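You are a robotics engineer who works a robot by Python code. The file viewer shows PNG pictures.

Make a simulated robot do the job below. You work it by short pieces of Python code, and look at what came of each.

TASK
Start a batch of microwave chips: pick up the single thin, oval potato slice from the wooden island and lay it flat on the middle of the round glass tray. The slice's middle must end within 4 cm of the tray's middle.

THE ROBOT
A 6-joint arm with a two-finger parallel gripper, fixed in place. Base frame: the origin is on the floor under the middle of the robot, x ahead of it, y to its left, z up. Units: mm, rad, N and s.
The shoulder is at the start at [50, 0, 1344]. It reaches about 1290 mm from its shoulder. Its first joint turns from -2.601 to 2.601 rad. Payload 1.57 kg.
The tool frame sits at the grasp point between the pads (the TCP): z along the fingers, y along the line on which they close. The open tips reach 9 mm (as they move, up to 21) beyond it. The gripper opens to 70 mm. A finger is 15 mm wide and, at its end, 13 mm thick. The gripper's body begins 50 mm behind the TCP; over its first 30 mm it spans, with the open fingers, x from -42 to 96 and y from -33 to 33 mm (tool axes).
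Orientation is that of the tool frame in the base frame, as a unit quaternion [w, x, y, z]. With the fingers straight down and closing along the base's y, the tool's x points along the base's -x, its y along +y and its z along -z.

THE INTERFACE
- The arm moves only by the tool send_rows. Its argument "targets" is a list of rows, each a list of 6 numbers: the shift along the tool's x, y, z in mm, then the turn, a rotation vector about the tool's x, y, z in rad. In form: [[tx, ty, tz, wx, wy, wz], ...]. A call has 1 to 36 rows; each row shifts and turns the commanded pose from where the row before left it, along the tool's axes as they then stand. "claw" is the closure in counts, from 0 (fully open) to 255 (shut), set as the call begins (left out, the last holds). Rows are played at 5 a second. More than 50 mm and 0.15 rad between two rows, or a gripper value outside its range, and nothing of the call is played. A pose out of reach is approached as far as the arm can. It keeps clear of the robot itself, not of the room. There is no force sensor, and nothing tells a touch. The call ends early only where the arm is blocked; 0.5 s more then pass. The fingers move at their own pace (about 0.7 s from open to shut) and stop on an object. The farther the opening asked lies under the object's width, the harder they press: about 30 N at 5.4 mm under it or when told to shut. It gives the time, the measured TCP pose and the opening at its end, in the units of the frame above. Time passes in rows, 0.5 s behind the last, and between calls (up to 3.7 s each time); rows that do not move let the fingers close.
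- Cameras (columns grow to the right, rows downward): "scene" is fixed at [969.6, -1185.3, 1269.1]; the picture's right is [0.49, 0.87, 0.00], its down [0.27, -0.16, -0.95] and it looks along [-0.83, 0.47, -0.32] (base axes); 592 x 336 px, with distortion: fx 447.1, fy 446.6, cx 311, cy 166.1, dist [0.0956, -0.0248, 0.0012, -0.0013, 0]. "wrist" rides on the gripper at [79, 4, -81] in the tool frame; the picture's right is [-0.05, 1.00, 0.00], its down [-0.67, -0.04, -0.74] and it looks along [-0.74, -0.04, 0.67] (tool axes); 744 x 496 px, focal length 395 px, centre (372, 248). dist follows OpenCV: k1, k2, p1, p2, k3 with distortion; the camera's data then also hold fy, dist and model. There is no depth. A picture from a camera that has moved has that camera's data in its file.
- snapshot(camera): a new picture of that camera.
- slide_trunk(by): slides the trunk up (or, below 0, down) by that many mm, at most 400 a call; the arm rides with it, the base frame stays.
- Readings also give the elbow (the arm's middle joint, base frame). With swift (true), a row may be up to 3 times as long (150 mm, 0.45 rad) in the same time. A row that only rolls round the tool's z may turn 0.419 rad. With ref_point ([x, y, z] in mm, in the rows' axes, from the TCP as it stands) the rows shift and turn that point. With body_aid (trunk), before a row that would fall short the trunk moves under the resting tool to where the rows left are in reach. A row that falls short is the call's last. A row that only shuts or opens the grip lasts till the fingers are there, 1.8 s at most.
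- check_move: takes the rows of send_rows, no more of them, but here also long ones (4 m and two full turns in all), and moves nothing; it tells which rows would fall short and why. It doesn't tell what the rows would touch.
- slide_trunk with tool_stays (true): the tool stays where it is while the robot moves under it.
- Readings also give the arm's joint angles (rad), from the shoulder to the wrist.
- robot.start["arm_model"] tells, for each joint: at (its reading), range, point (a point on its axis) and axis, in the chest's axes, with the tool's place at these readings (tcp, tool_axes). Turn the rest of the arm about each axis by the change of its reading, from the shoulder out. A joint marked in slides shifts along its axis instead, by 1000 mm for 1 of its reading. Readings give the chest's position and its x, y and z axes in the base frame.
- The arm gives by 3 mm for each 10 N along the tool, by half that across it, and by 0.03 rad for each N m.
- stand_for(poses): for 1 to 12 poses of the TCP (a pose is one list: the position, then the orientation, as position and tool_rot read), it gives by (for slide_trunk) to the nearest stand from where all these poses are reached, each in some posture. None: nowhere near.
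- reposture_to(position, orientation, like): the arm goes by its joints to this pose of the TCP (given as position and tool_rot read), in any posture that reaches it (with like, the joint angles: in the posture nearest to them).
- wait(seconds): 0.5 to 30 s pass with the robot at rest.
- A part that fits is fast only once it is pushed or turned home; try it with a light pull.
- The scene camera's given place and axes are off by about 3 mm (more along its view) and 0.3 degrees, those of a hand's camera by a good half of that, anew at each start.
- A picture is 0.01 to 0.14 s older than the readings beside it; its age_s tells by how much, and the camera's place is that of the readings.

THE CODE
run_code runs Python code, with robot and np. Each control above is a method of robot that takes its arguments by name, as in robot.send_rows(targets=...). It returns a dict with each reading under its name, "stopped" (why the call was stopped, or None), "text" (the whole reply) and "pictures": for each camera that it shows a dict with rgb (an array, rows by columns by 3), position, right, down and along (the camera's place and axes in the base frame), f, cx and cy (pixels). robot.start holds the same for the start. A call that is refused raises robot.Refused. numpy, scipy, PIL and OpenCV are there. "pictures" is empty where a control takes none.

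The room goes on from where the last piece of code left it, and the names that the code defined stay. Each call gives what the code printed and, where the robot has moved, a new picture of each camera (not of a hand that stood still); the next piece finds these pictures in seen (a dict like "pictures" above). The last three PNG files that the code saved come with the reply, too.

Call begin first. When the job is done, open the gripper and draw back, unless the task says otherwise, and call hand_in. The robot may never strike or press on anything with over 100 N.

Request:
begin()

```text
The code runs in /workdir/runs/start0.
time: 0.0
position: [439.9, -568.5, 1158.1]
tool_rot: [0.0, 0.001, 1.0, -0.001]
grip_width: 69.5
joint angles: [0.97, 0.0, 0.077, 0.131, -0.002, -1.569, -0.97]
elbow: [383.4, -485.4, 1346.5]
trunk travel left (down, up): [-839.0, 131.0]
chest position: [-0.2, 0.2, 1343.7]
chest axes: [[1.0, -0.0004, 0.0001], [0.0004, 1.0, 0.0], [-0.0001, 0.0, 1.0]]
at 0 s; pictures: scene, wrist
```

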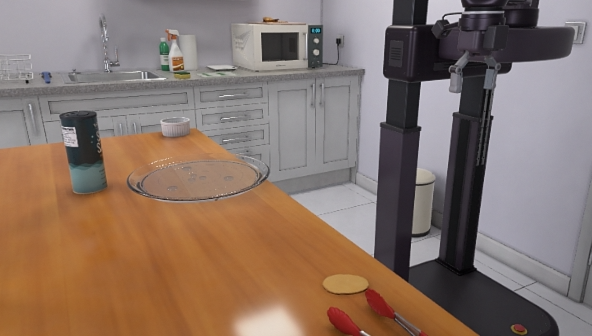

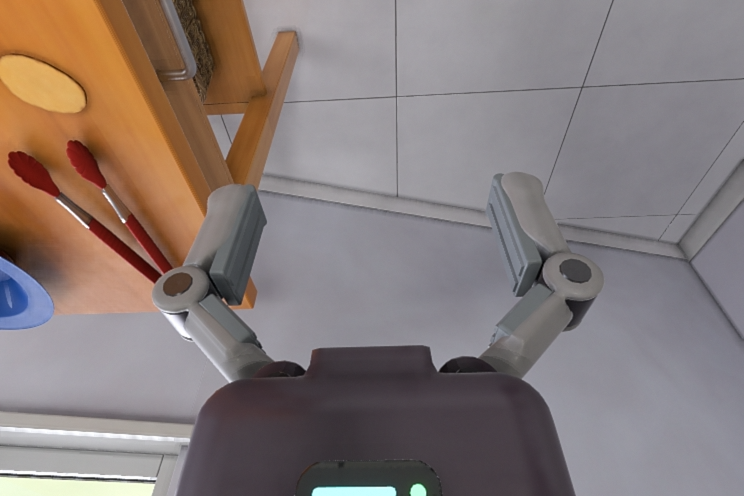

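```python
import numpy as np, cv2
from PIL import Image
s=robot.start
for k,v in s.items():
    if k!='pictures': print(k,v)
for c,p in s['pictures'].items():
    print(c,{k:v for k,v in p.items() if k!='rgb'})
Image.fromarray(s['pictures']['scene']['rgb']).resize((592*3,336*3),Image.LANCZOS).save('a.png')
Image.fromarray(s['pictures']['wrist']['rgb']).resize((744*2,496*2),Image.LANCZOS).save('b.png')
```

```text
stopped None
text time: 0.0
position: [439.9, -568.5, 1158.1]
tool_rot: [0.0, 0.001, 1.0, -0.001]
grip_width: 69.5
joint angles: [0.97, 0.0, 0.077, 0.131, -0.002, -1.569, -0.97]
elbow: [383.4, -485.4, 1346.5]
trunk travel left (down, up): [-839.0, 131.0]
chest position: [-0.2, 0.2, 1343.7]
chest axes: [[1.0, -0.0004, 0.0001], [0.0004, 1.0, 0.0], [-0.0001, 0.0, 1.0]]
time 0.0
position [439.9, -568.5, 1158.1]
tool_rot [0.0, 0.001, 1.0, -0.001]
grip_width 69.5
joint angles [0.97, 0.0, 0.077, 0.131, -0.002, -1.569, -0.97]
elbow [383.4, -485.4, 1346.5]
trunk travel left (down, up) [-839.0, 131.0]
chest position [-0.2, 0.2, 1343.7]
chest axes [[1.0, -0.0004, 0.0001], [0.0004, 1.0, 0.0], [-0.0001, 0.0, 1.0]]
arm_model {'at': [0.97023, 0.00017, 0.07679, 0.1316, -0.00105, -1.56992, -0.96953], 'range': [[-2.56563, 2.56563], [0.0, 0.0], [0.0, 0.31416], [0.0, 0.31416], [-2.86234, 2.86234], [-2.00713, 2.00713], [-3.00197, 3.00197]], 'point': [[50.2, 0.0, -109.9], [50.2, 0.0, 0.1], [297.0, -360.3, 0.1], [382.7, -485.3, 0.1], [382.7, -485.3, 0.1], [439.2, -567.8, 0.1], [439.2, -567.9, -64.9]], 'axis': [[-0.0001, 0.0, -1.0], [0.0, 0.0, 0.0], [0.5652, -0.825, 0.0], [0.5652, -0.825, 0.0], [0.5652, -0.825, 0.0], [-0.825, -0.5652, 0.0011], [-0.0004, -0.0014, -1.0]], 'slides': [False, False, True, True, False, False, False], 'tcp': [439.1, -568.1, -186.0], 'tool_axes': [[-1.0, 0.0006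, 0.0004], [0.0006, 1.0, -0.0014], [-0.0004, -0.0014, -1.0]]}
scene {'position': array([  969.6, -1185.3,  1269.1]), 'right': array([0.4939, 0.8695, 0.    ]), 'down': array([ 0.2739, -0.1556, -0.9491]), 'along': array([-0.8253,  0.4687, -0.315 ]), 'f': 447.1, 'cx': 311.0, 'cy': 166.1, 'fy': 446.6, 'dist': array([ 0.0956, -0.0248,  0.0012, -0.0013,  0.    ]), 'model': 'radial', 'age_s': 0.022}
wrist {'position': array([ 358.6, -565.4, 1238.3]), 'right': array([ 0.0536,  0.9985, -0.0011]), 'down': array([ 0.6648, -0.0348,  0.7462]), 'along': array([ 0.7451, -0.0406, -0.6657]), 'f': 394.8, 'cx': 372.0, 'cy': 248.0, 'age_s': 0.016}
at 0 s; pictures: a.png, b.png
```

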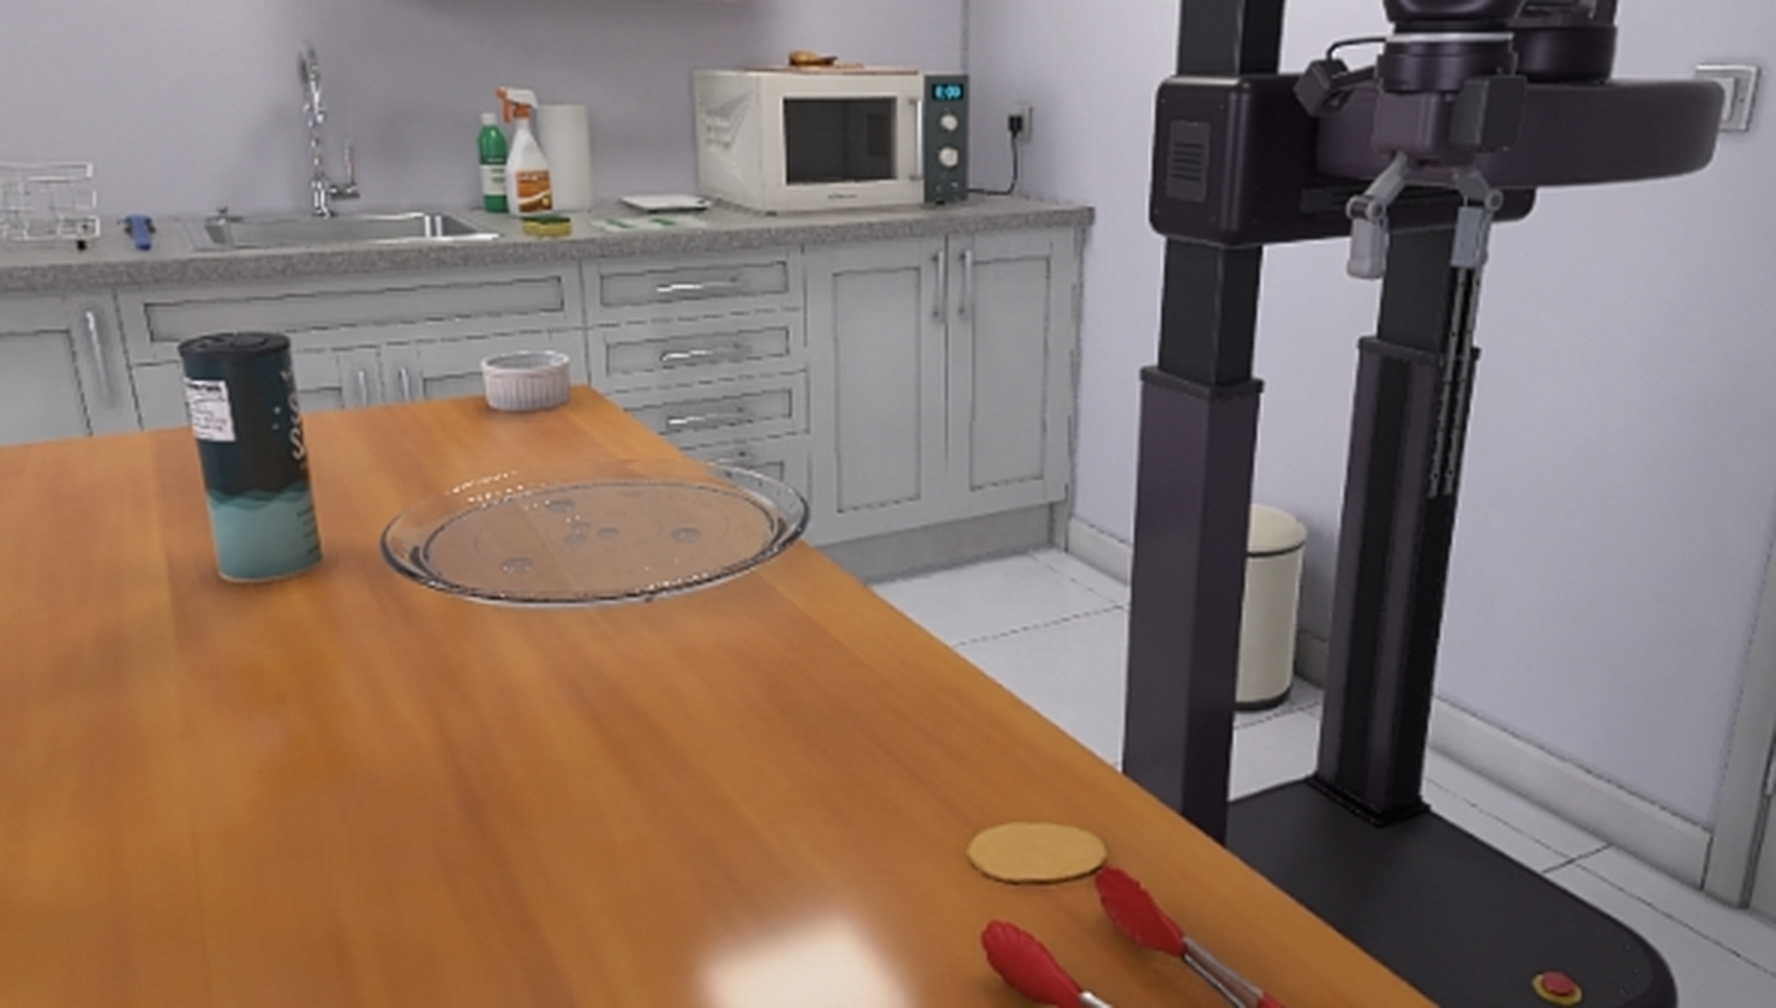

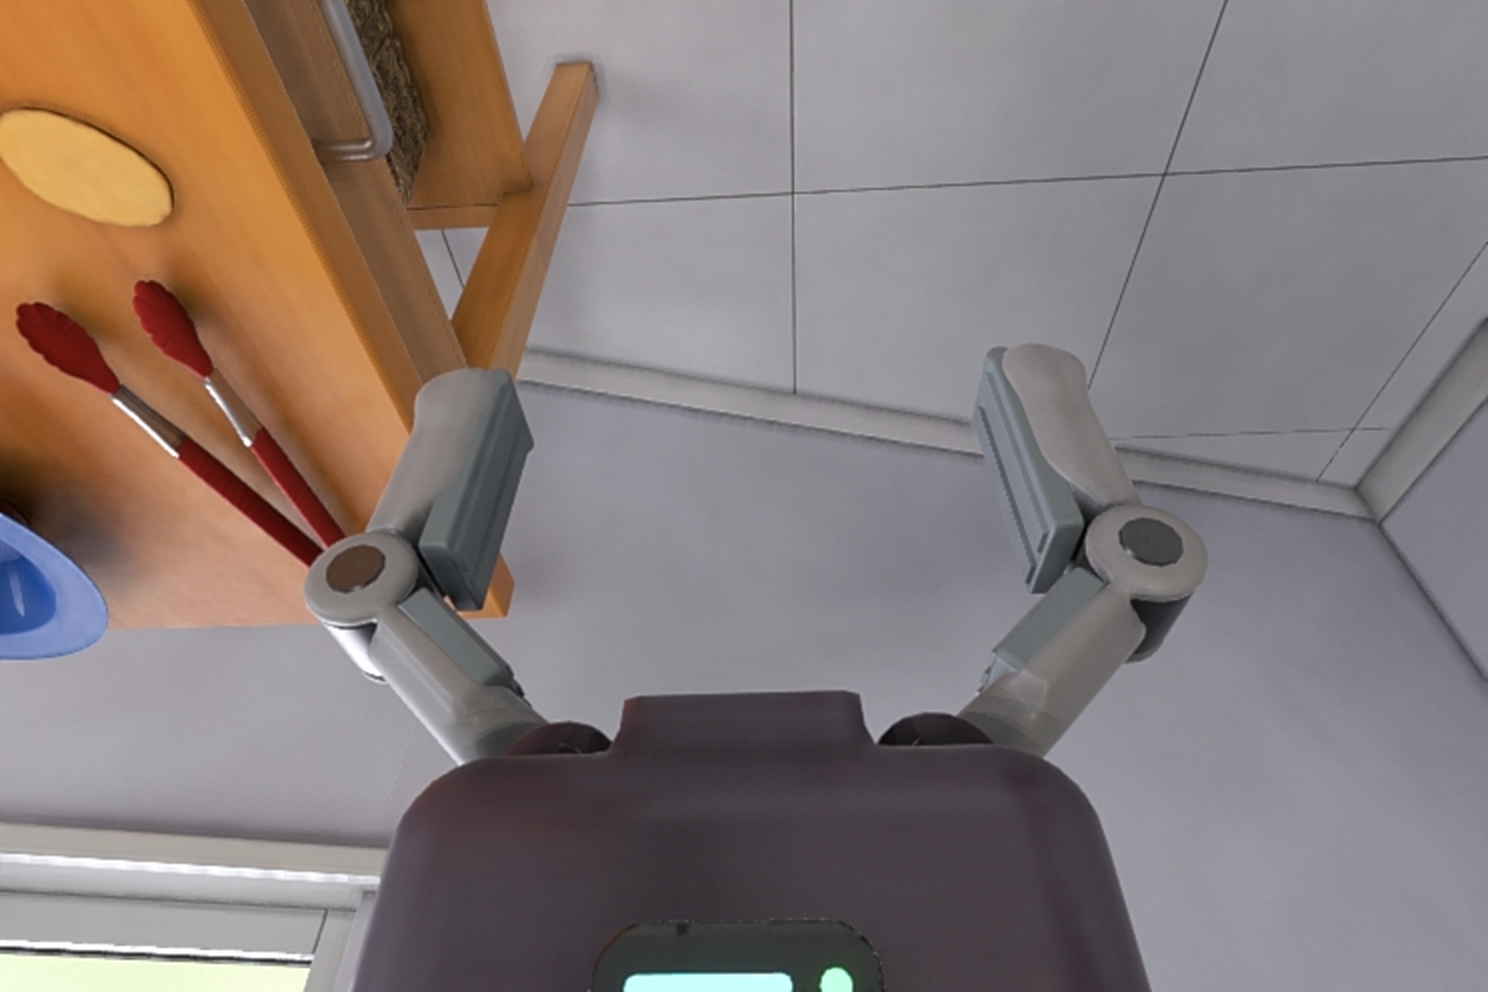

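```python
from scipy.spatial.transform import Rotation as Rot
def ray(p,u,v):
    if 'dist' in p and p['dist'] is not None:
        K=np.array([[p['f'],0,p['cx']],[0,p.get('fy',p['f']),p['cy']],[0,0,1]])
        x,y=cv2.undistortPoints(np.array([[[u,v]]],float),K,np.array(p['dist'],float))[0,0]
    else:
        x=(u-p['cx'])/p['f'];y=(v-p['cy'])/p['f']
    d=np.array(p['along'])+x*np.array(p['right'])+y*np.array(p['down'])
    return np.array(p['position'],float),d/np.linalg.norm(d)
def proj(p,P):
    P=np.atleast_2d(np.array(P,float))-p['position']
    c=np.stack([P@p['right'],P@p['down'],P@p['along']],1)
    K=np.array([[p['f'],0,p['cx']],[0,p.get('fy',p['f']),p['cy']],[0,0,1]])
    d=np.array(p['dist'],float) if p.get('dist') is not None else np.zeros(5)
    return cv2.projectPoints(c,np.zeros(3),np.zeros(3),K,d)[0][:,0]
def tri(rays):
    A=np.zeros((3,3));b=np.zeros(3)
    for o,d in rays:
        M=np.eye(3)-np.outer(d,d);A+=M;b+=M@o
    X=np.linalg.solve(A,b)
    return X,[float(np.linalg.norm(np.cross(X-o,d))) for o,d in rays]
def onz(p,u,v,z):
    o,d=ray(p,u,v);return o+d*(z-o[2])/d[2]
S0=s['pictures']['scene'];W0=s['pictures']['wrist']
X,e=tri([ray(S0,345.7,283.7),ray(W0,42,83)]);print(X,e)
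X2,e=tri([ray(S0,368,291),ray(W0,72,141)]);print(X2,e)
X2,e=tri([ray(S0,330,308),ray(W0,12,153)]);print(X2,e)
z=X[2]
for n,(u,v) in dict(tray=(197,177),trayL=(127,181),trayR=(269,170),can=(89,190),ram=(175,134),c=(195,128),e1=(476,335),e2=(290,196),sl=(322,284),sr=(369,284),st=(345,274),sb=(345,294)).items():
    print(n,onz(S0,u,v,z))
```

```text
[ 503.70085794 -862.27098835  902.0612141 ] [0.6081224377506628, 0.6081224377507164]
[ 552.19012658 -858.73710259  917.17878947] [0.9284473320386529, 0.9284473320388237]
[ 560.87138331 -923.87039864  918.66309746] [1.548679540049944, 1.5486795400499769]
tray [ -55.3991781  -919.40948006  902.0612141 ]
trayL [ -108.54641415 -1066.81851353   902.0612141 ]
trayR [ -17.34785342 -747.30278572  902.0612141 ]
can [  -88.69684141 -1146.28889572   902.0612141 ]
ram [-504.95352095 -861.89631648  902.0612141 ]
c [-557.27556181 -781.50086018  902.0612141 ]
e1 [ 668.41675822 -785.34070187  902.0612141 ]
e2 [ 164.53378211 -780.41848999  902.0612141 ]
sl [ 486.86607511 -892.7970964   902.0612141 ]
sr [ 520.08762898 -833.55013618  902.0612141 ]
st [ 481.24401467 -849.13625609  902.0612141 ]
sb [ 523.5216771  -877.43494264  902.0612141 ]
at 0 s; pictures: none, as the robot has not moved
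```

```python
def q2R(q): return Rot.from_quat([q[1],q[2],q[3],q[0]]).as_matrix()
def R2q(R):
    q=Rot.from_matrix(R).as_quat();return [q[3],q[0],q[1],q[2]]
last=s
def upd(r):
    global last
    last=r;return r
def pose(): return np.array(last['position'],float),q2R(last['tool_rot'])
def rows_to(P,R,P0=None,R0=None,step=30,astep=0.1,n=None):
    if P0 is None: P0,R0=pose()
    P=np.array(P,float)
    rv=Rot.from_matrix(R0.T@R).as_rotvec()
    if n is None: n=int(max(1,np.ceil(np.linalg.norm(P-P0)/step),np.ceil(np.linalg.norm(rv)/astep)))
    rows=[];Rc=R0.copy()
    for i in range(n):
        t=Rc.T@((P-P0)/n)
        rows.append([*map(float,t),*map(float,rv/n)])
        Rc=Rc@Rot.from_rotvec(rv/n).as_matrix()
    return rows
def show(r):
    print('t',r['time'],'pos',r['position'],'rot',r['tool_rot'],'w',r['grip_width'],'stopped',r['stopped'],'trunk',r.get('trunk travel left (down, up)'),'q',r.get('joint angles'))
def Rdown(yaw=0,pitch=0):
    R=np.array([[-1,0,0],[0,1,0],[0,0,-1.]])
    return Rot.from_euler('z',yaw).as_matrix()@R@Rot.from_euler('y',pitch).as_matrix()
rows=rows_to([470,-862,1158],Rdown())
print(robot.check_move(targets=rows)['text'])
r=upd(robot.send_rows(targets=rows));print(r['text'])
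r=upd(robot.slide_trunk(by=-120));print(r['text'])
```

```text
every row is in reach
time: 2.5
position: [468.5, -859.6, 1159.2]
tool_rot: [0.0, 0.0, 1.0, 0.0]
grip_width: 69.5
joint angles: [1.117, 0.0, 0.213, 0.264, 0.0, -1.571, -1.117]
elbow: [426.3, -769.4, 1347.3]
joints allow a turn about the tool's z of: [4.014, -1.745]
trunk travel left (down, up): [-839.0, 131.0]
chest position: [-0.3, 0.5, 1343.7]
chest axes: [[1.0, -0.0003, 0.0002], [0.0003, 1.0, -0.0002], [-0.0002, 0.0002, 1.0]]
time: 4.5
position: [469.7, -860.8, 1037.2]
tool_rot: [0.0, 0.001, 1.0, -0.001]
grip_width: 69.5
joint angles: [1.117, 0.0, 0.213, 0.264, 0.0, -1.569, -1.117]
elbow: [424.6, -773.0, 1224.0]
trunk travel left (down, up): [-719.0, 251.0]
chest position: [0.3, 0.0, 1223.2]
chest axes: [[1.0, -0.0003, 0.0001], [0.0003, 1.0, 0.0], [-0.0001, 0.0, 1.0]]
at 4 s; pictures: scene, wrist
```

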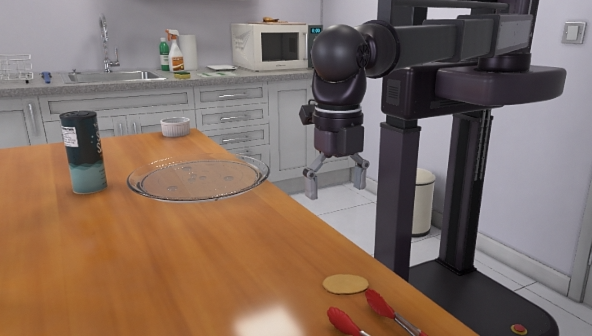

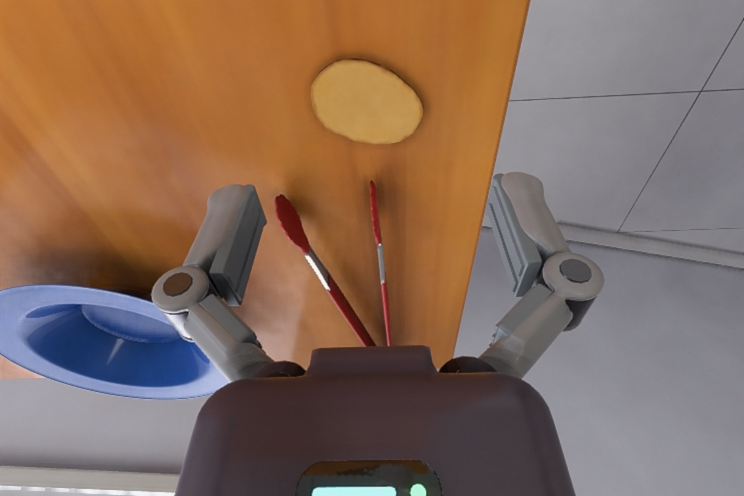

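```python
W1=seen['wrist'];S1=seen['scene']
def crop(p,box,k,name):
    im=Image.fromarray(p['rgb']).crop(box);im=im.resize((im.width*k,im.height*k),Image.BICUBIC);im.save(name)
crop(W1,(290,40,450,160),8,'a.png')
crop(S1,(310,260,390,310),14,'b.png')
print({k:v for k,v in W1.items() if k!='rgb'})
print(W1['rgb'][100,300:330],W1['rgb'][50:70,365])
```

```text
{'position': array([ 388.2, -855.8, 1117. ]), 'right': array([ 5.480e-02,  9.985e-01, -9.000e-04]), 'down': array([ 0.6647, -0.0357,  0.7462]), 'along': array([ 0.7451, -0.0415, -0.6657]), 'f': 394.8, 'cx': 372.0, 'cy': 248.0, 'age_s': 0.026}
[[172 105  47]
 [170 104  46]
 [170 105  47]
 [167 103  46]
 [165 101  46]
 [164 101  45]
 [161  99  43]
 [161  99  43]
 [160  97  43]
 [156  95  42]
 [154  94  42]
 [162 104  52]
 [168 113  59]
 [173 121  64]
 [181 132  71]
 [189 140  76]
 [192 145  79]
 [193 146  79]
 [192 145  78]
 [190 144  76]
 [191 145  76]
 [192 146  77]
 [191 145  76]
 [190 145  77]
 [189 144  77]
 [190 144  78]
 [188 143  76]
 [189 144  77]
 [189 144  76]
 [189 145  76]] [[154  91  39]
 [150  89  38]
 [145  87  37]
 [140  84  35]
 [136  80  34]
 [130  76  32]
 [125  73  32]
 [122  73  32]
 [118  71  33]
 [100  57  20]
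 [104  61  23]
 [135  88  45]
 [163 114  63]
 [176 126  68]
 [186 137  74]
 [189 141  76]
 [191 143  78]
 [191 144  78]
 [193 145  80]
 [193 145  80]]
at 4 s; pictures: a.png, b.png
```

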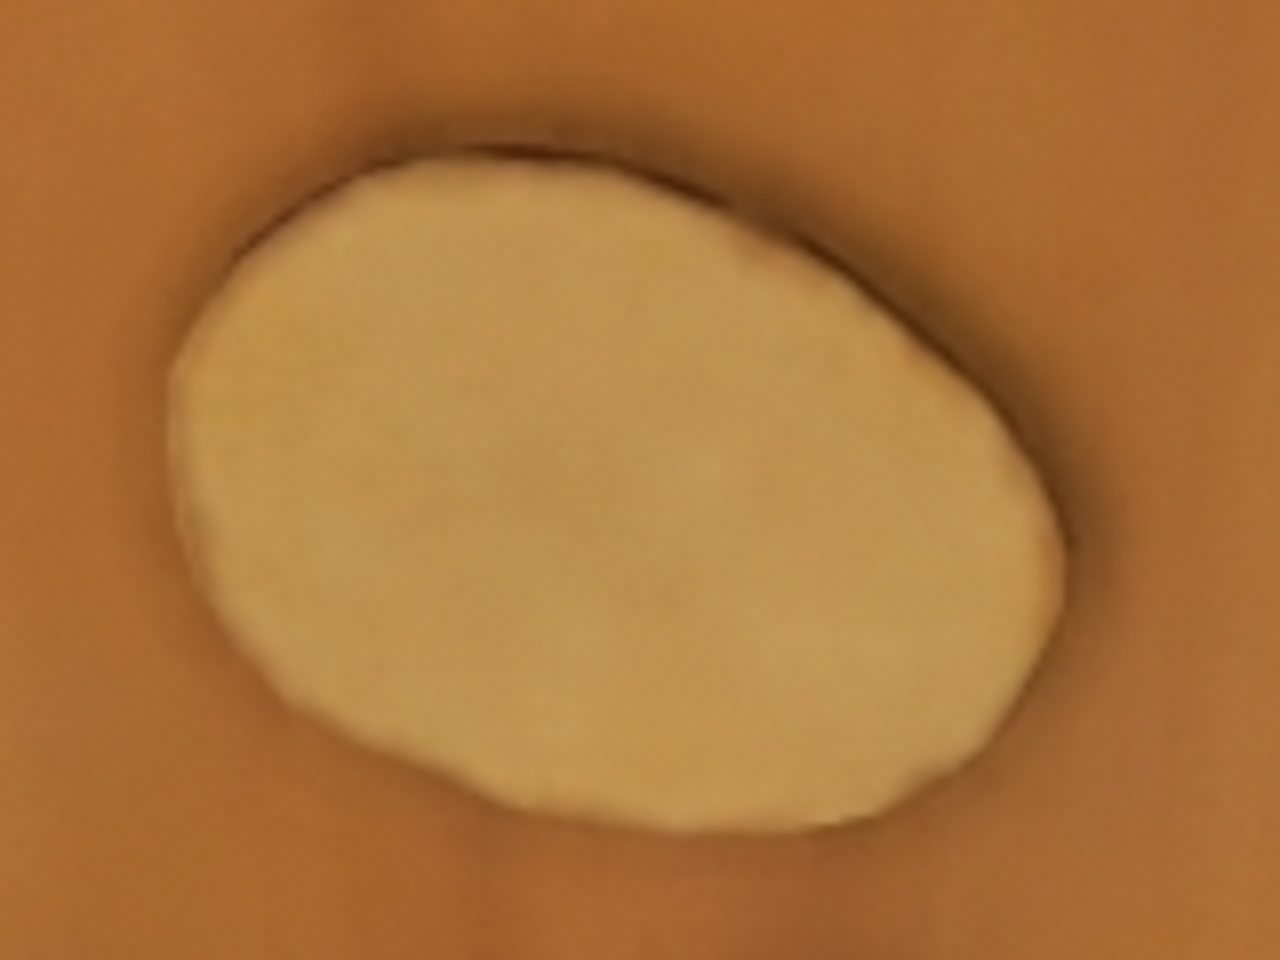

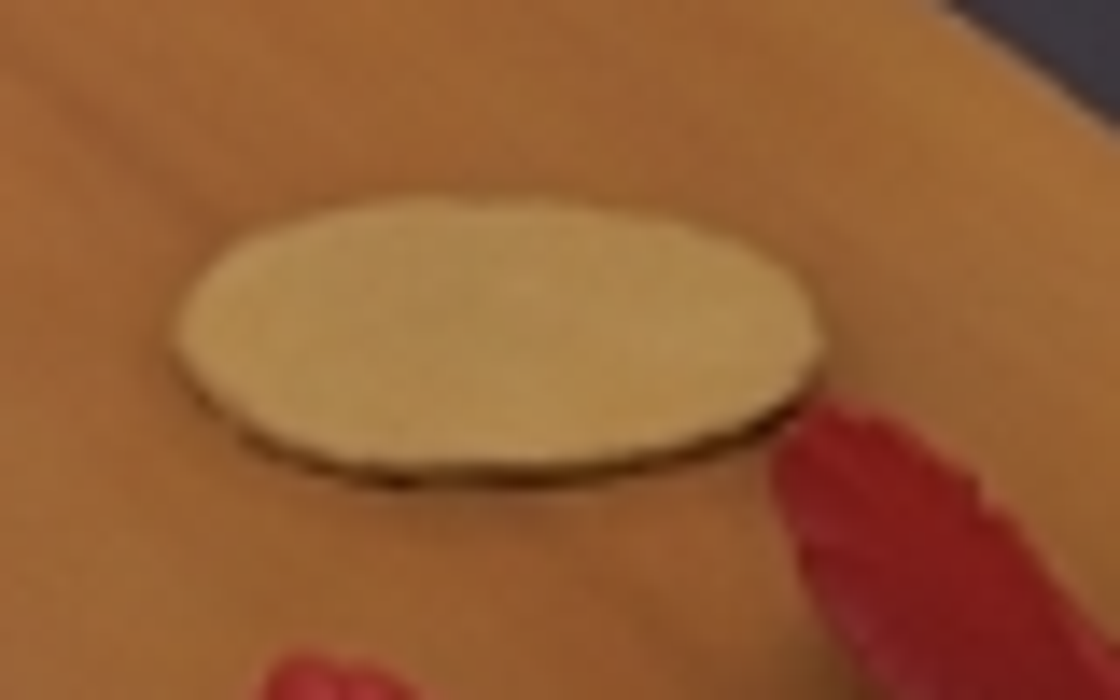

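```python
def seg(p,seed,k=4,thr=None,win=110):
    rgb=p['rgb'].astype(np.float32)
    u,v=seed
    x0=max(0,int(u-win));y0=max(0,int(v-win));x1=min(rgb.shape[1],int(u+win));y1=min(rgb.shape[0],int(v+win))
    sub=cv2.resize(rgb[y0:y1,x0:x1],None,fx=k,fy=k,interpolation=cv2.INTER_CUBIC)
    g=cv2.GaussianBlur(sub,(0,0),k*0.5)
    f=g[...,1]/(g[...,0]+1)
    su,sv=int((u-x0+.5)*k),int((v-y0+.5)*k)
    f0=np.median(f[sv-8:sv+8,su-8:su+8])
    if thr is None: thr=f0-0.065
    m=((f>thr)&(g[...,2]/(g[...,0]+1)<0.62)).astype(np.uint8)
    m=cv2.morphologyEx(m,cv2.MORPH_OPEN,np.ones((5,5),np.uint8))
    n,l=cv2.connectedComponents(m);m=(l==l[sv,su]).astype(np.uint8)
    c=max(cv2.findContours(m,cv2.RETR_EXTERNAL,cv2.CHAIN_APPROX_NONE)[0],key=len)[:,0].astype(float)
    return (c+.5)/k-.5+[x0,y0]
def plane(p,c,z): return np.array([onz(p,u,v,z) for u,v in c])
def ell(P):
    (cx,cy),(a,b),ang=cv2.fitEllipse(P[:,:2].astype(np.float32));return np.round([cx,cy,a,b,ang],1)
c0=seg(W0,(42,83))[::5];c1=seg(W1,(366,101))[::5];cs=seg(S1,(345,284),win=30)[::3]
c0=c0[c0[:,0]>1]
for z in (896,899,902,905):
    print(z,ell(plane(W0,c0,z)),ell(plane(W1,c1,z)),ell(plane(S1,cs,z)))
```

```text
896 [ 509.1 -869.7   48.7   68.8  154.9] [ 507.8 -866.1   49.    67.7  154.6] [ 493.  -857.3   48.3   67.4  154.5]
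899 [ 507.7 -867.1   48.3   68.2  154.9] [ 506.2 -865.9   48.3   66.8  154.6] [ 496.8 -859.9   47.9   66.9  154.5]
902 [ 506.4 -864.4   47.8   67.6  154.9] [ 504.6 -865.8   47.7   65.9  154.6] [ 500.7 -862.6   47.5   66.3  154.5]
905 [ 505.1 -861.7   47.4   67.   154.9] [ 503.  -865.7   47.    65.   154.6] [ 504.5 -865.2   47.1   65.8  154.5]
at 4 s; pictures: none, as the robot has not moved
```

```python
def go(P,R,claw=None,step=30,astep=0.1,n=None,hold=2,**kw):
    rows=rows_to(P,R,step=step,astep=astep,n=n)+[[0.]*6]*hold
    if claw is not None: kw['claw']=int(claw)
    r=upd(robot.send_rows(targets=rows,**kw));show(r);return r
yaw=np.radians(64.6)
r=go([504,-865,1037],Rdown(yaw))
W2=r['pictures']['wrist']
r=upd(robot.slide_trunk(by=-55));show(r)
```

```text
t 7.3 pos [504.3, -865.1, 1037.5] rot [0.0, -0.535, 0.845, 0.001] w 69.5 stopped None trunk [-719.0, 251.0] q [1.087, 0.0, 0.223, 0.272, -0.002, -1.573, -2.217]
Traceback (most recent call last):
  File "code6", line 8, in <module>
    W2=r['pictures']['wrist']
       ~~~~~~~~~~~~~^^^^^^^^^
KeyError: 'wrist'
at 7 s; pictures: scene, wrist
```

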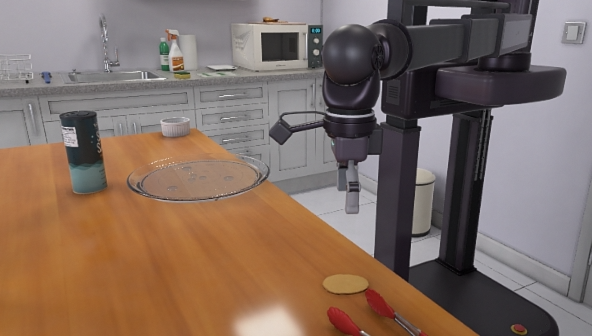

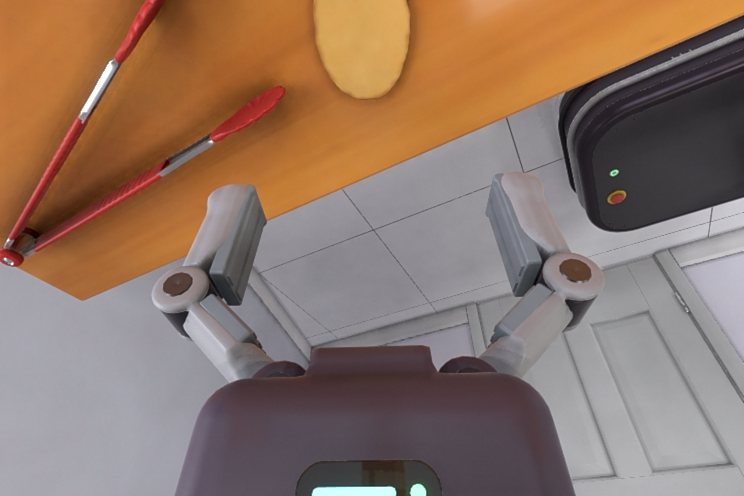

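```python
W2=seen['wrist']
def snap(c='wrist'):
    r=robot.snapshot(camera=c);return r['pictures'][c]
r=upd(robot.slide_trunk(by=-60));show(r)
r=upd(robot.wait(seconds=0.5));show(r)
cal={}
for c in (0,45,80,255,0):
    r=upd(robot.send_rows(targets=[[0.]*6]*5,claw=c));show(r)
    cal[c]=(r,snap(),snap('scene'))
ims=[Image.fromarray(cal[c][1]['rgb']).crop((170,110,570,310)).resize((1000,500),Image.BICUBIC) for c in (0,45,80,255)]
M=Image.new('RGB',(2000,1000))
for i,im in enumerate(ims): M.paste(im,((i%2)*1000,(i//2)*500))
M.save('a.png')
ims=[Image.fromarray(cal[c][2]['rgb']).crop((320,190,380,300)).resize((480,880),Image.BICUBIC) for c in (0,45,80,255)]
M=Image.new('RGB',(1920,880))
for i,im in enumerate(ims): M.paste(im,(i*480,0))
M.save('b.png')
```

```text
t 8.4 pos [502.3, -863.8, 976.1] rot [0.0, -0.534, 0.845, 0.0] w 69.5 stopped None trunk [-659.0, 311.0] q [1.087, 0.0, 0.223, 0.272, 0.0, -1.573, -2.215]
t 8.9 pos [503.1, -864.1, 978.4] rot [0.0, -0.534, 0.845, 0.0] w 69.5 stopped None trunk [-659.0, 311.0] q [1.087, 0.0, 0.223, 0.272, 0.0, -1.573, -2.215]
t 9.9 pos [503.2, -864.2, 978.3] rot [0.0, -0.534, 0.845, 0.0] w 69.5 stopped None trunk [-659.0, 311.0] q [1.087, 0.0, 0.223, 0.272, 0.0, -1.573, -2.215]
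t 11.5 pos [503.5, -864.5, 978.3] rot [0.0, -0.534, 0.845, 0.0] w 57.6 stopped None trunk [-659.0, 311.0] q [1.087, 0.0, 0.225, 0.272, 0.0, -1.573, -2.215]
t 12.9 pos [503.4, -864.5, 978.3] rot [0.0, -0.534, 0.845, 0.0] w 47.5 stopped None trunk [-659.0, 311.0] q [1.087, 0.0, 0.225, 0.272, 0.0, -1.573, -2.215]
t 14.7 pos [503.3, -864.5, 978.3] rot [0.0, -0.534, 0.845, 0.0] w 0.2 stopped None trunk [-659.0, 311.0] q [1.087, 0.0, 0.225, 0.272, 0.0, -1.573, -2.217]
t 16.5 pos [503.1, -864.6, 978.3] rot [0.0, -0.534, 0.845, 0.0] w 69.6 stopped None trunk [-659.0, 311.0] q [1.087, 0.0, 0.225, 0.272, 0.0, -1.573, -2.217]
at 17 s; pictures: scene, wrist, a.png, b.png
```

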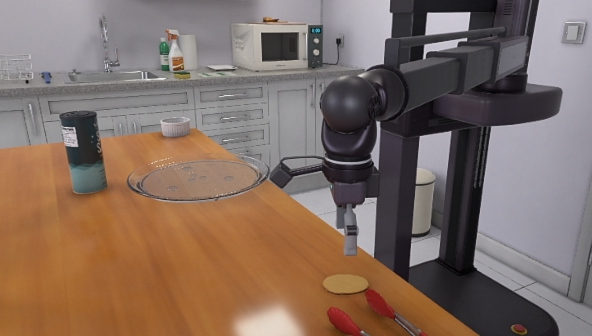

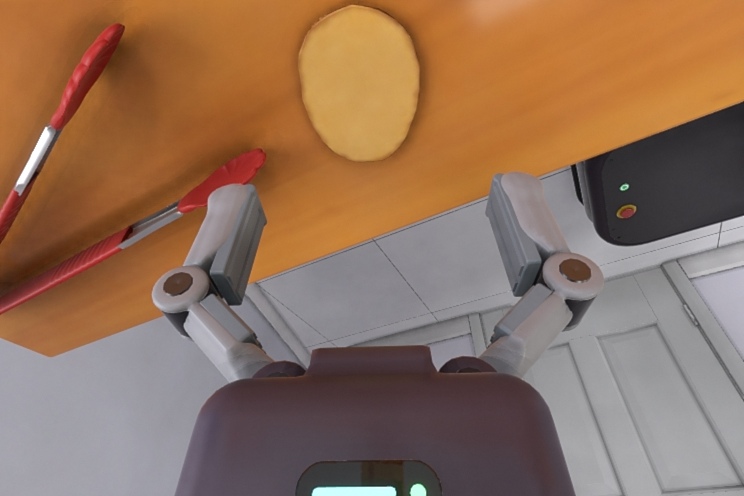

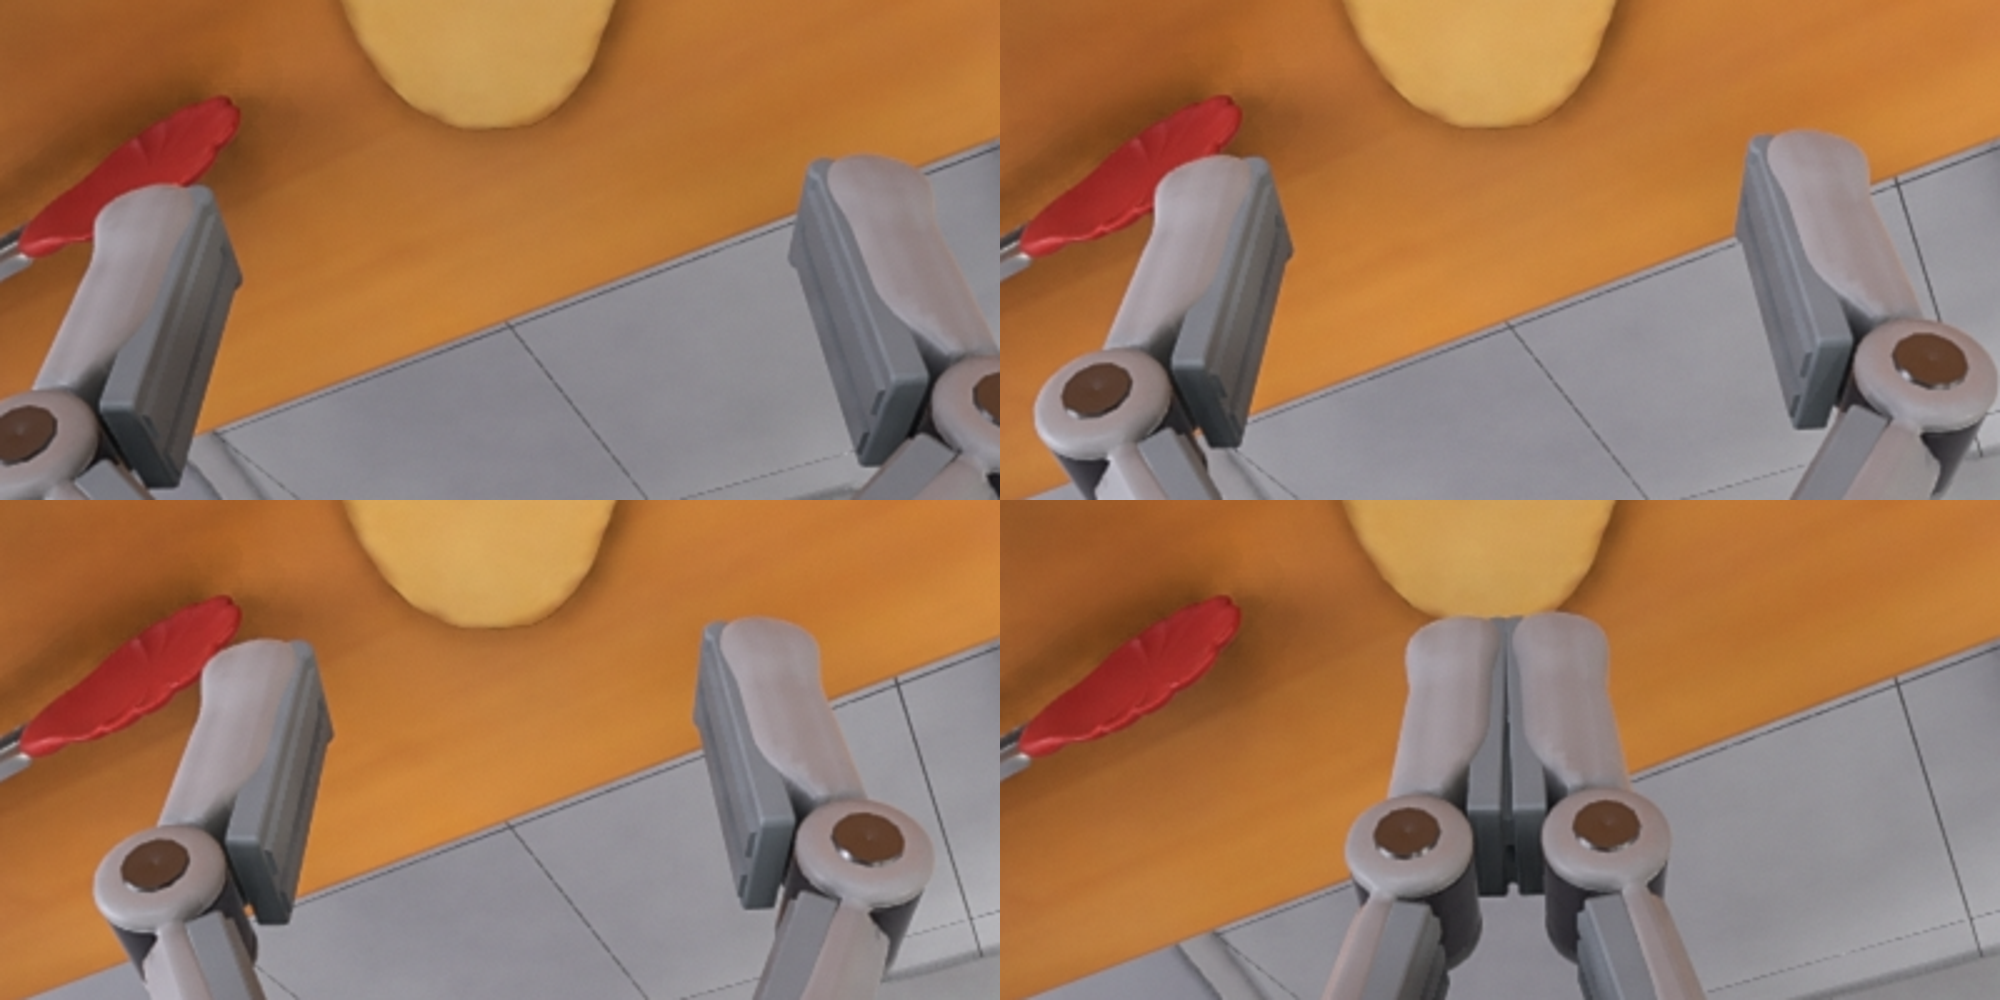

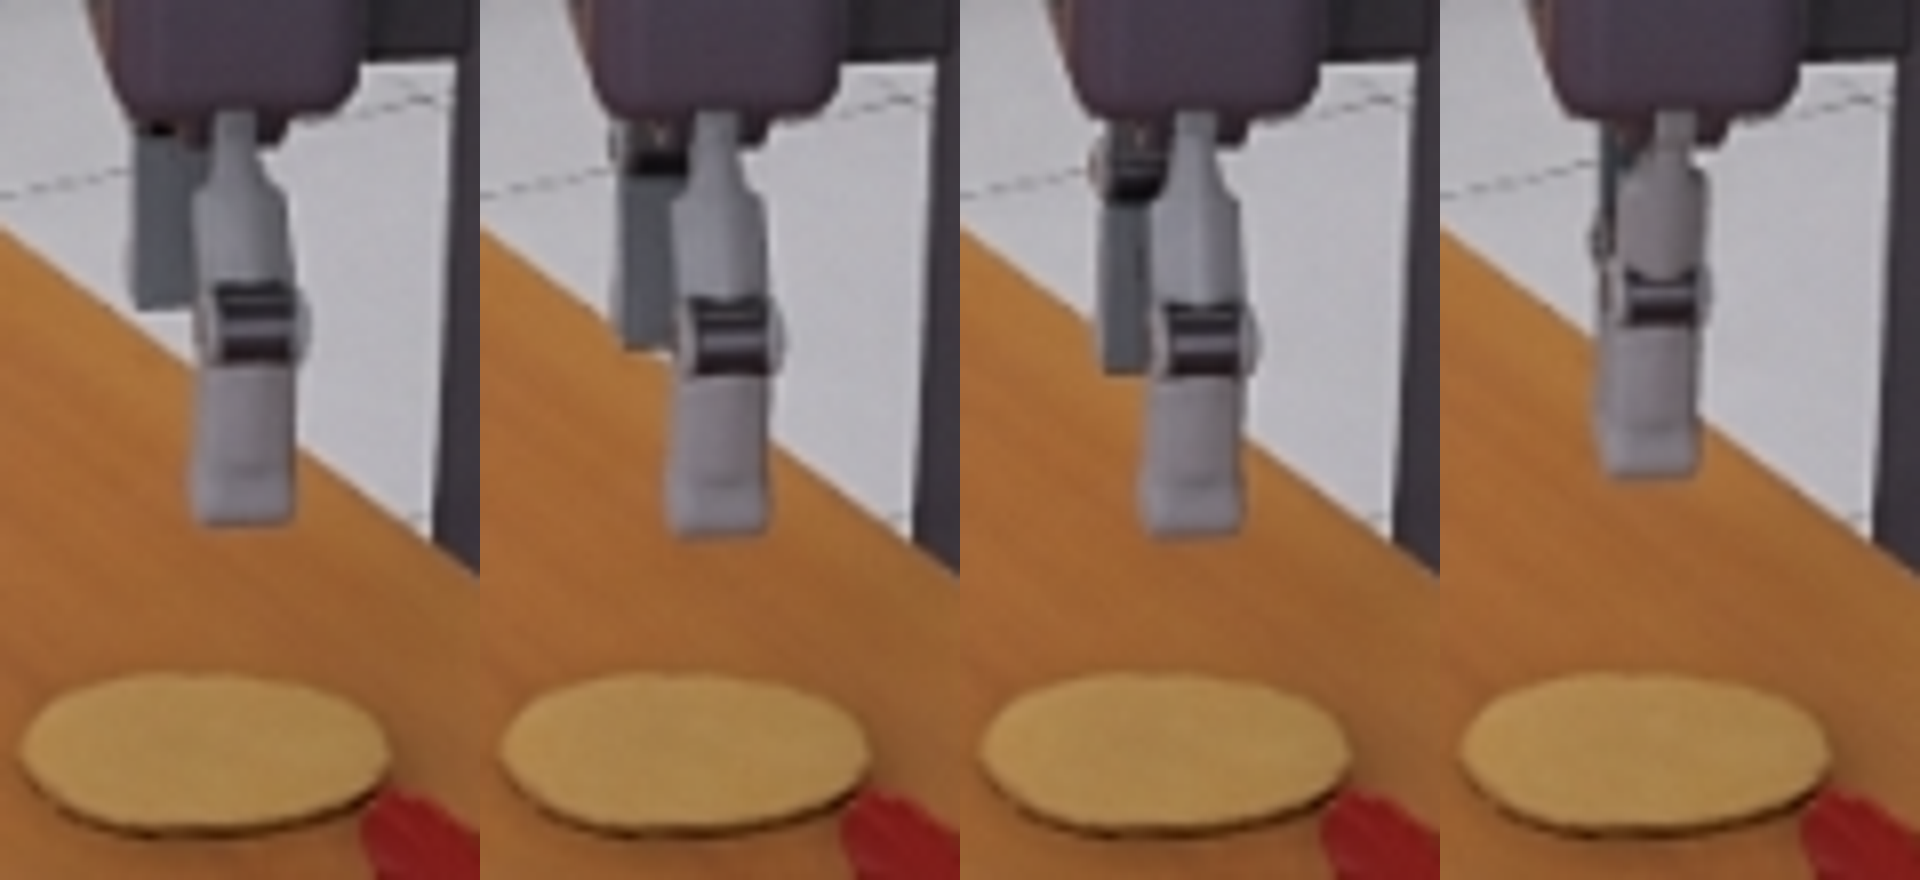

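```python
def ontoolx(r,p,u,v,x):
    P=np.array(r['position']);R=q2R(r['tool_rot'])
    o,d=ray(p,u,v);o=R.T@(o-P);d=R.T@d
    return np.round(o+d*(x-o[0])/d[0],1)
for c,pts,kn in [(0,[(251.2,184.4),(498,173.2)],[(180,284),(574,270)]),(45,[(274.8,173.2),(472.8,164)],[(208.8,266),(542,254)]),(80,[(291.2,166.4),(454.8,158.8)],[(232,256),(516.8,245.2)]),(255,[(372.8,157.2)],[(332.8,243.2),(412.8,240)])]:
    r,p,_=cal[c]
    print(c,r['grip_width'],[ontoolx(r,p,u,v,7.5) for u,v in pts],[ontoolx(r,p,u,v,10) for u,v in kn])
W3=cal[0][1]
c3=seg(W3,(360,85))[::5]
for z in (899,901,903,905):
    print(z,ell(plane(W0,c0,z)),ell(plane(W1,c1,z)),ell(plane(W3,c3,z)),ell(plane(S1,cs,z)))
import matplotlib;matplotlib.use('Agg');import matplotlib.pyplot as plt
R=Rdown(yaw)
plt.figure(figsize=(9,9))
for p,c in((W0,c0),(W1,c1),(W3,c3),(S1,cs)):
    Q=(plane(p,c,903)-[504,-865,903])@R
    plt.plot(Q[:,1],Q[:,0],'.-',ms=2)
plt.axis('equal');plt.grid();plt.xlabel('tool y');plt.ylabel('tool x');plt.savefig('a.png')
```

```text
0 69.6 [array([  7.5, -33.7,  11.6]), array([ 7.5, 38.2, 12. ])] [array([ 10. , -41.5, -26.4]), array([ 10. ,  46.2, -26. ])]
45 57.6 [array([  7.5, -27.5,  16.5]), array([ 7.5, 31.9, 16.8])] [array([ 10. , -36.3, -21.4]), array([ 10. ,  40.7, -21.2])]
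80 47.5 [array([  7.5, -22.9,  19.5]), array([ 7.5, 27. , 19.8])] [array([ 10. , -31.5, -18.5]), array([ 10. ,  35.8, -18.2])]
255 0.2 [array([ 7.5,  2.1, 22.5])] [array([ 10. ,  -7.5, -15.5]), array([ 10. ,  11.8, -15.3])]
899 [ 507.7 -867.1   48.3   68.2  154.9] [ 506.2 -865.9   48.3   66.8  154.6] [ 506.6 -865.5   48.5   66.5  154.7] [ 496.8 -859.9   47.9   66.9  154.5]
901 [ 506.9 -865.3   48.    67.8  154.9] [ 505.1 -865.8   47.9   66.2  154.6] [ 506.  -866.4   47.9   65.7  154.7] [ 499.4 -861.7   47.6   66.5  154.5]
903 [ 506.  -863.5   47.7   67.4  154.9] [ 504.  -865.7   47.5   65.6  154.6] [ 505.5 -867.3   47.3   64.9  154.7] [ 501.9 -863.4   47.4   66.2  154.5]
905 [ 505.1 -861.7   47.4   67.   154.9] [ 503.  -865.7   47.    65.   154.6] [ 504.9 -868.1   46.7   64.   154.7] [ 504.5 -865.2   47.1   65.8  154.5]
Traceback (most recent call last):
  File "code8", line 13, in <module>
    import matplotlib;matplotlib.use('Agg');import matplotlib.pyplot as plt
    ^^^^^^^^^^^^^^^^^
ModuleNotFoundError: No module named 'matplotlib'
at 17 s; pictures: none, as the robot has not moved
```

```python
r=upd(robot.slide_trunk(by=-35));show(r)
r=upd(robot.wait(seconds=0.5));show(r)
r=go([506.5,-867,931],Rdown(yaw),claw=40,step=3,hold=4)
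W4=snap();S4=snap('scene')
crop(W4,(220,40,520,280),5,'a.png');crop(S4,(300,230,400,320),12,'b.png')
```

```text
t 17.6 pos [504.2, -864.9, 942.6] rot [0.0, -0.534, 0.845, 0.0] w 69.6 stopped None trunk [-624.0, 346.0] q [1.087, 0.0, 0.225, 0.272, 0.0, -1.573, -2.215]
t 18.1 pos [504.2, -864.9, 942.6] rot [0.0, -0.534, 0.845, 0.0] w 69.6 stopped None trunk [-624.0, 346.0] q [1.087, 0.0, 0.225, 0.272, 0.0, -1.573, -2.215]
t 18.5 pos [504.1, -865.0, 942.6] rot [0.0, -0.534, 0.845, 0.001] w 58.3 stopped None trunk [-624.0, 346.0] q [1.087, 0.0, 0.225, 0.272, 0.0, -1.573, -2.215]
at 19 s; pictures: scene, wrist, a.png, b.png
```

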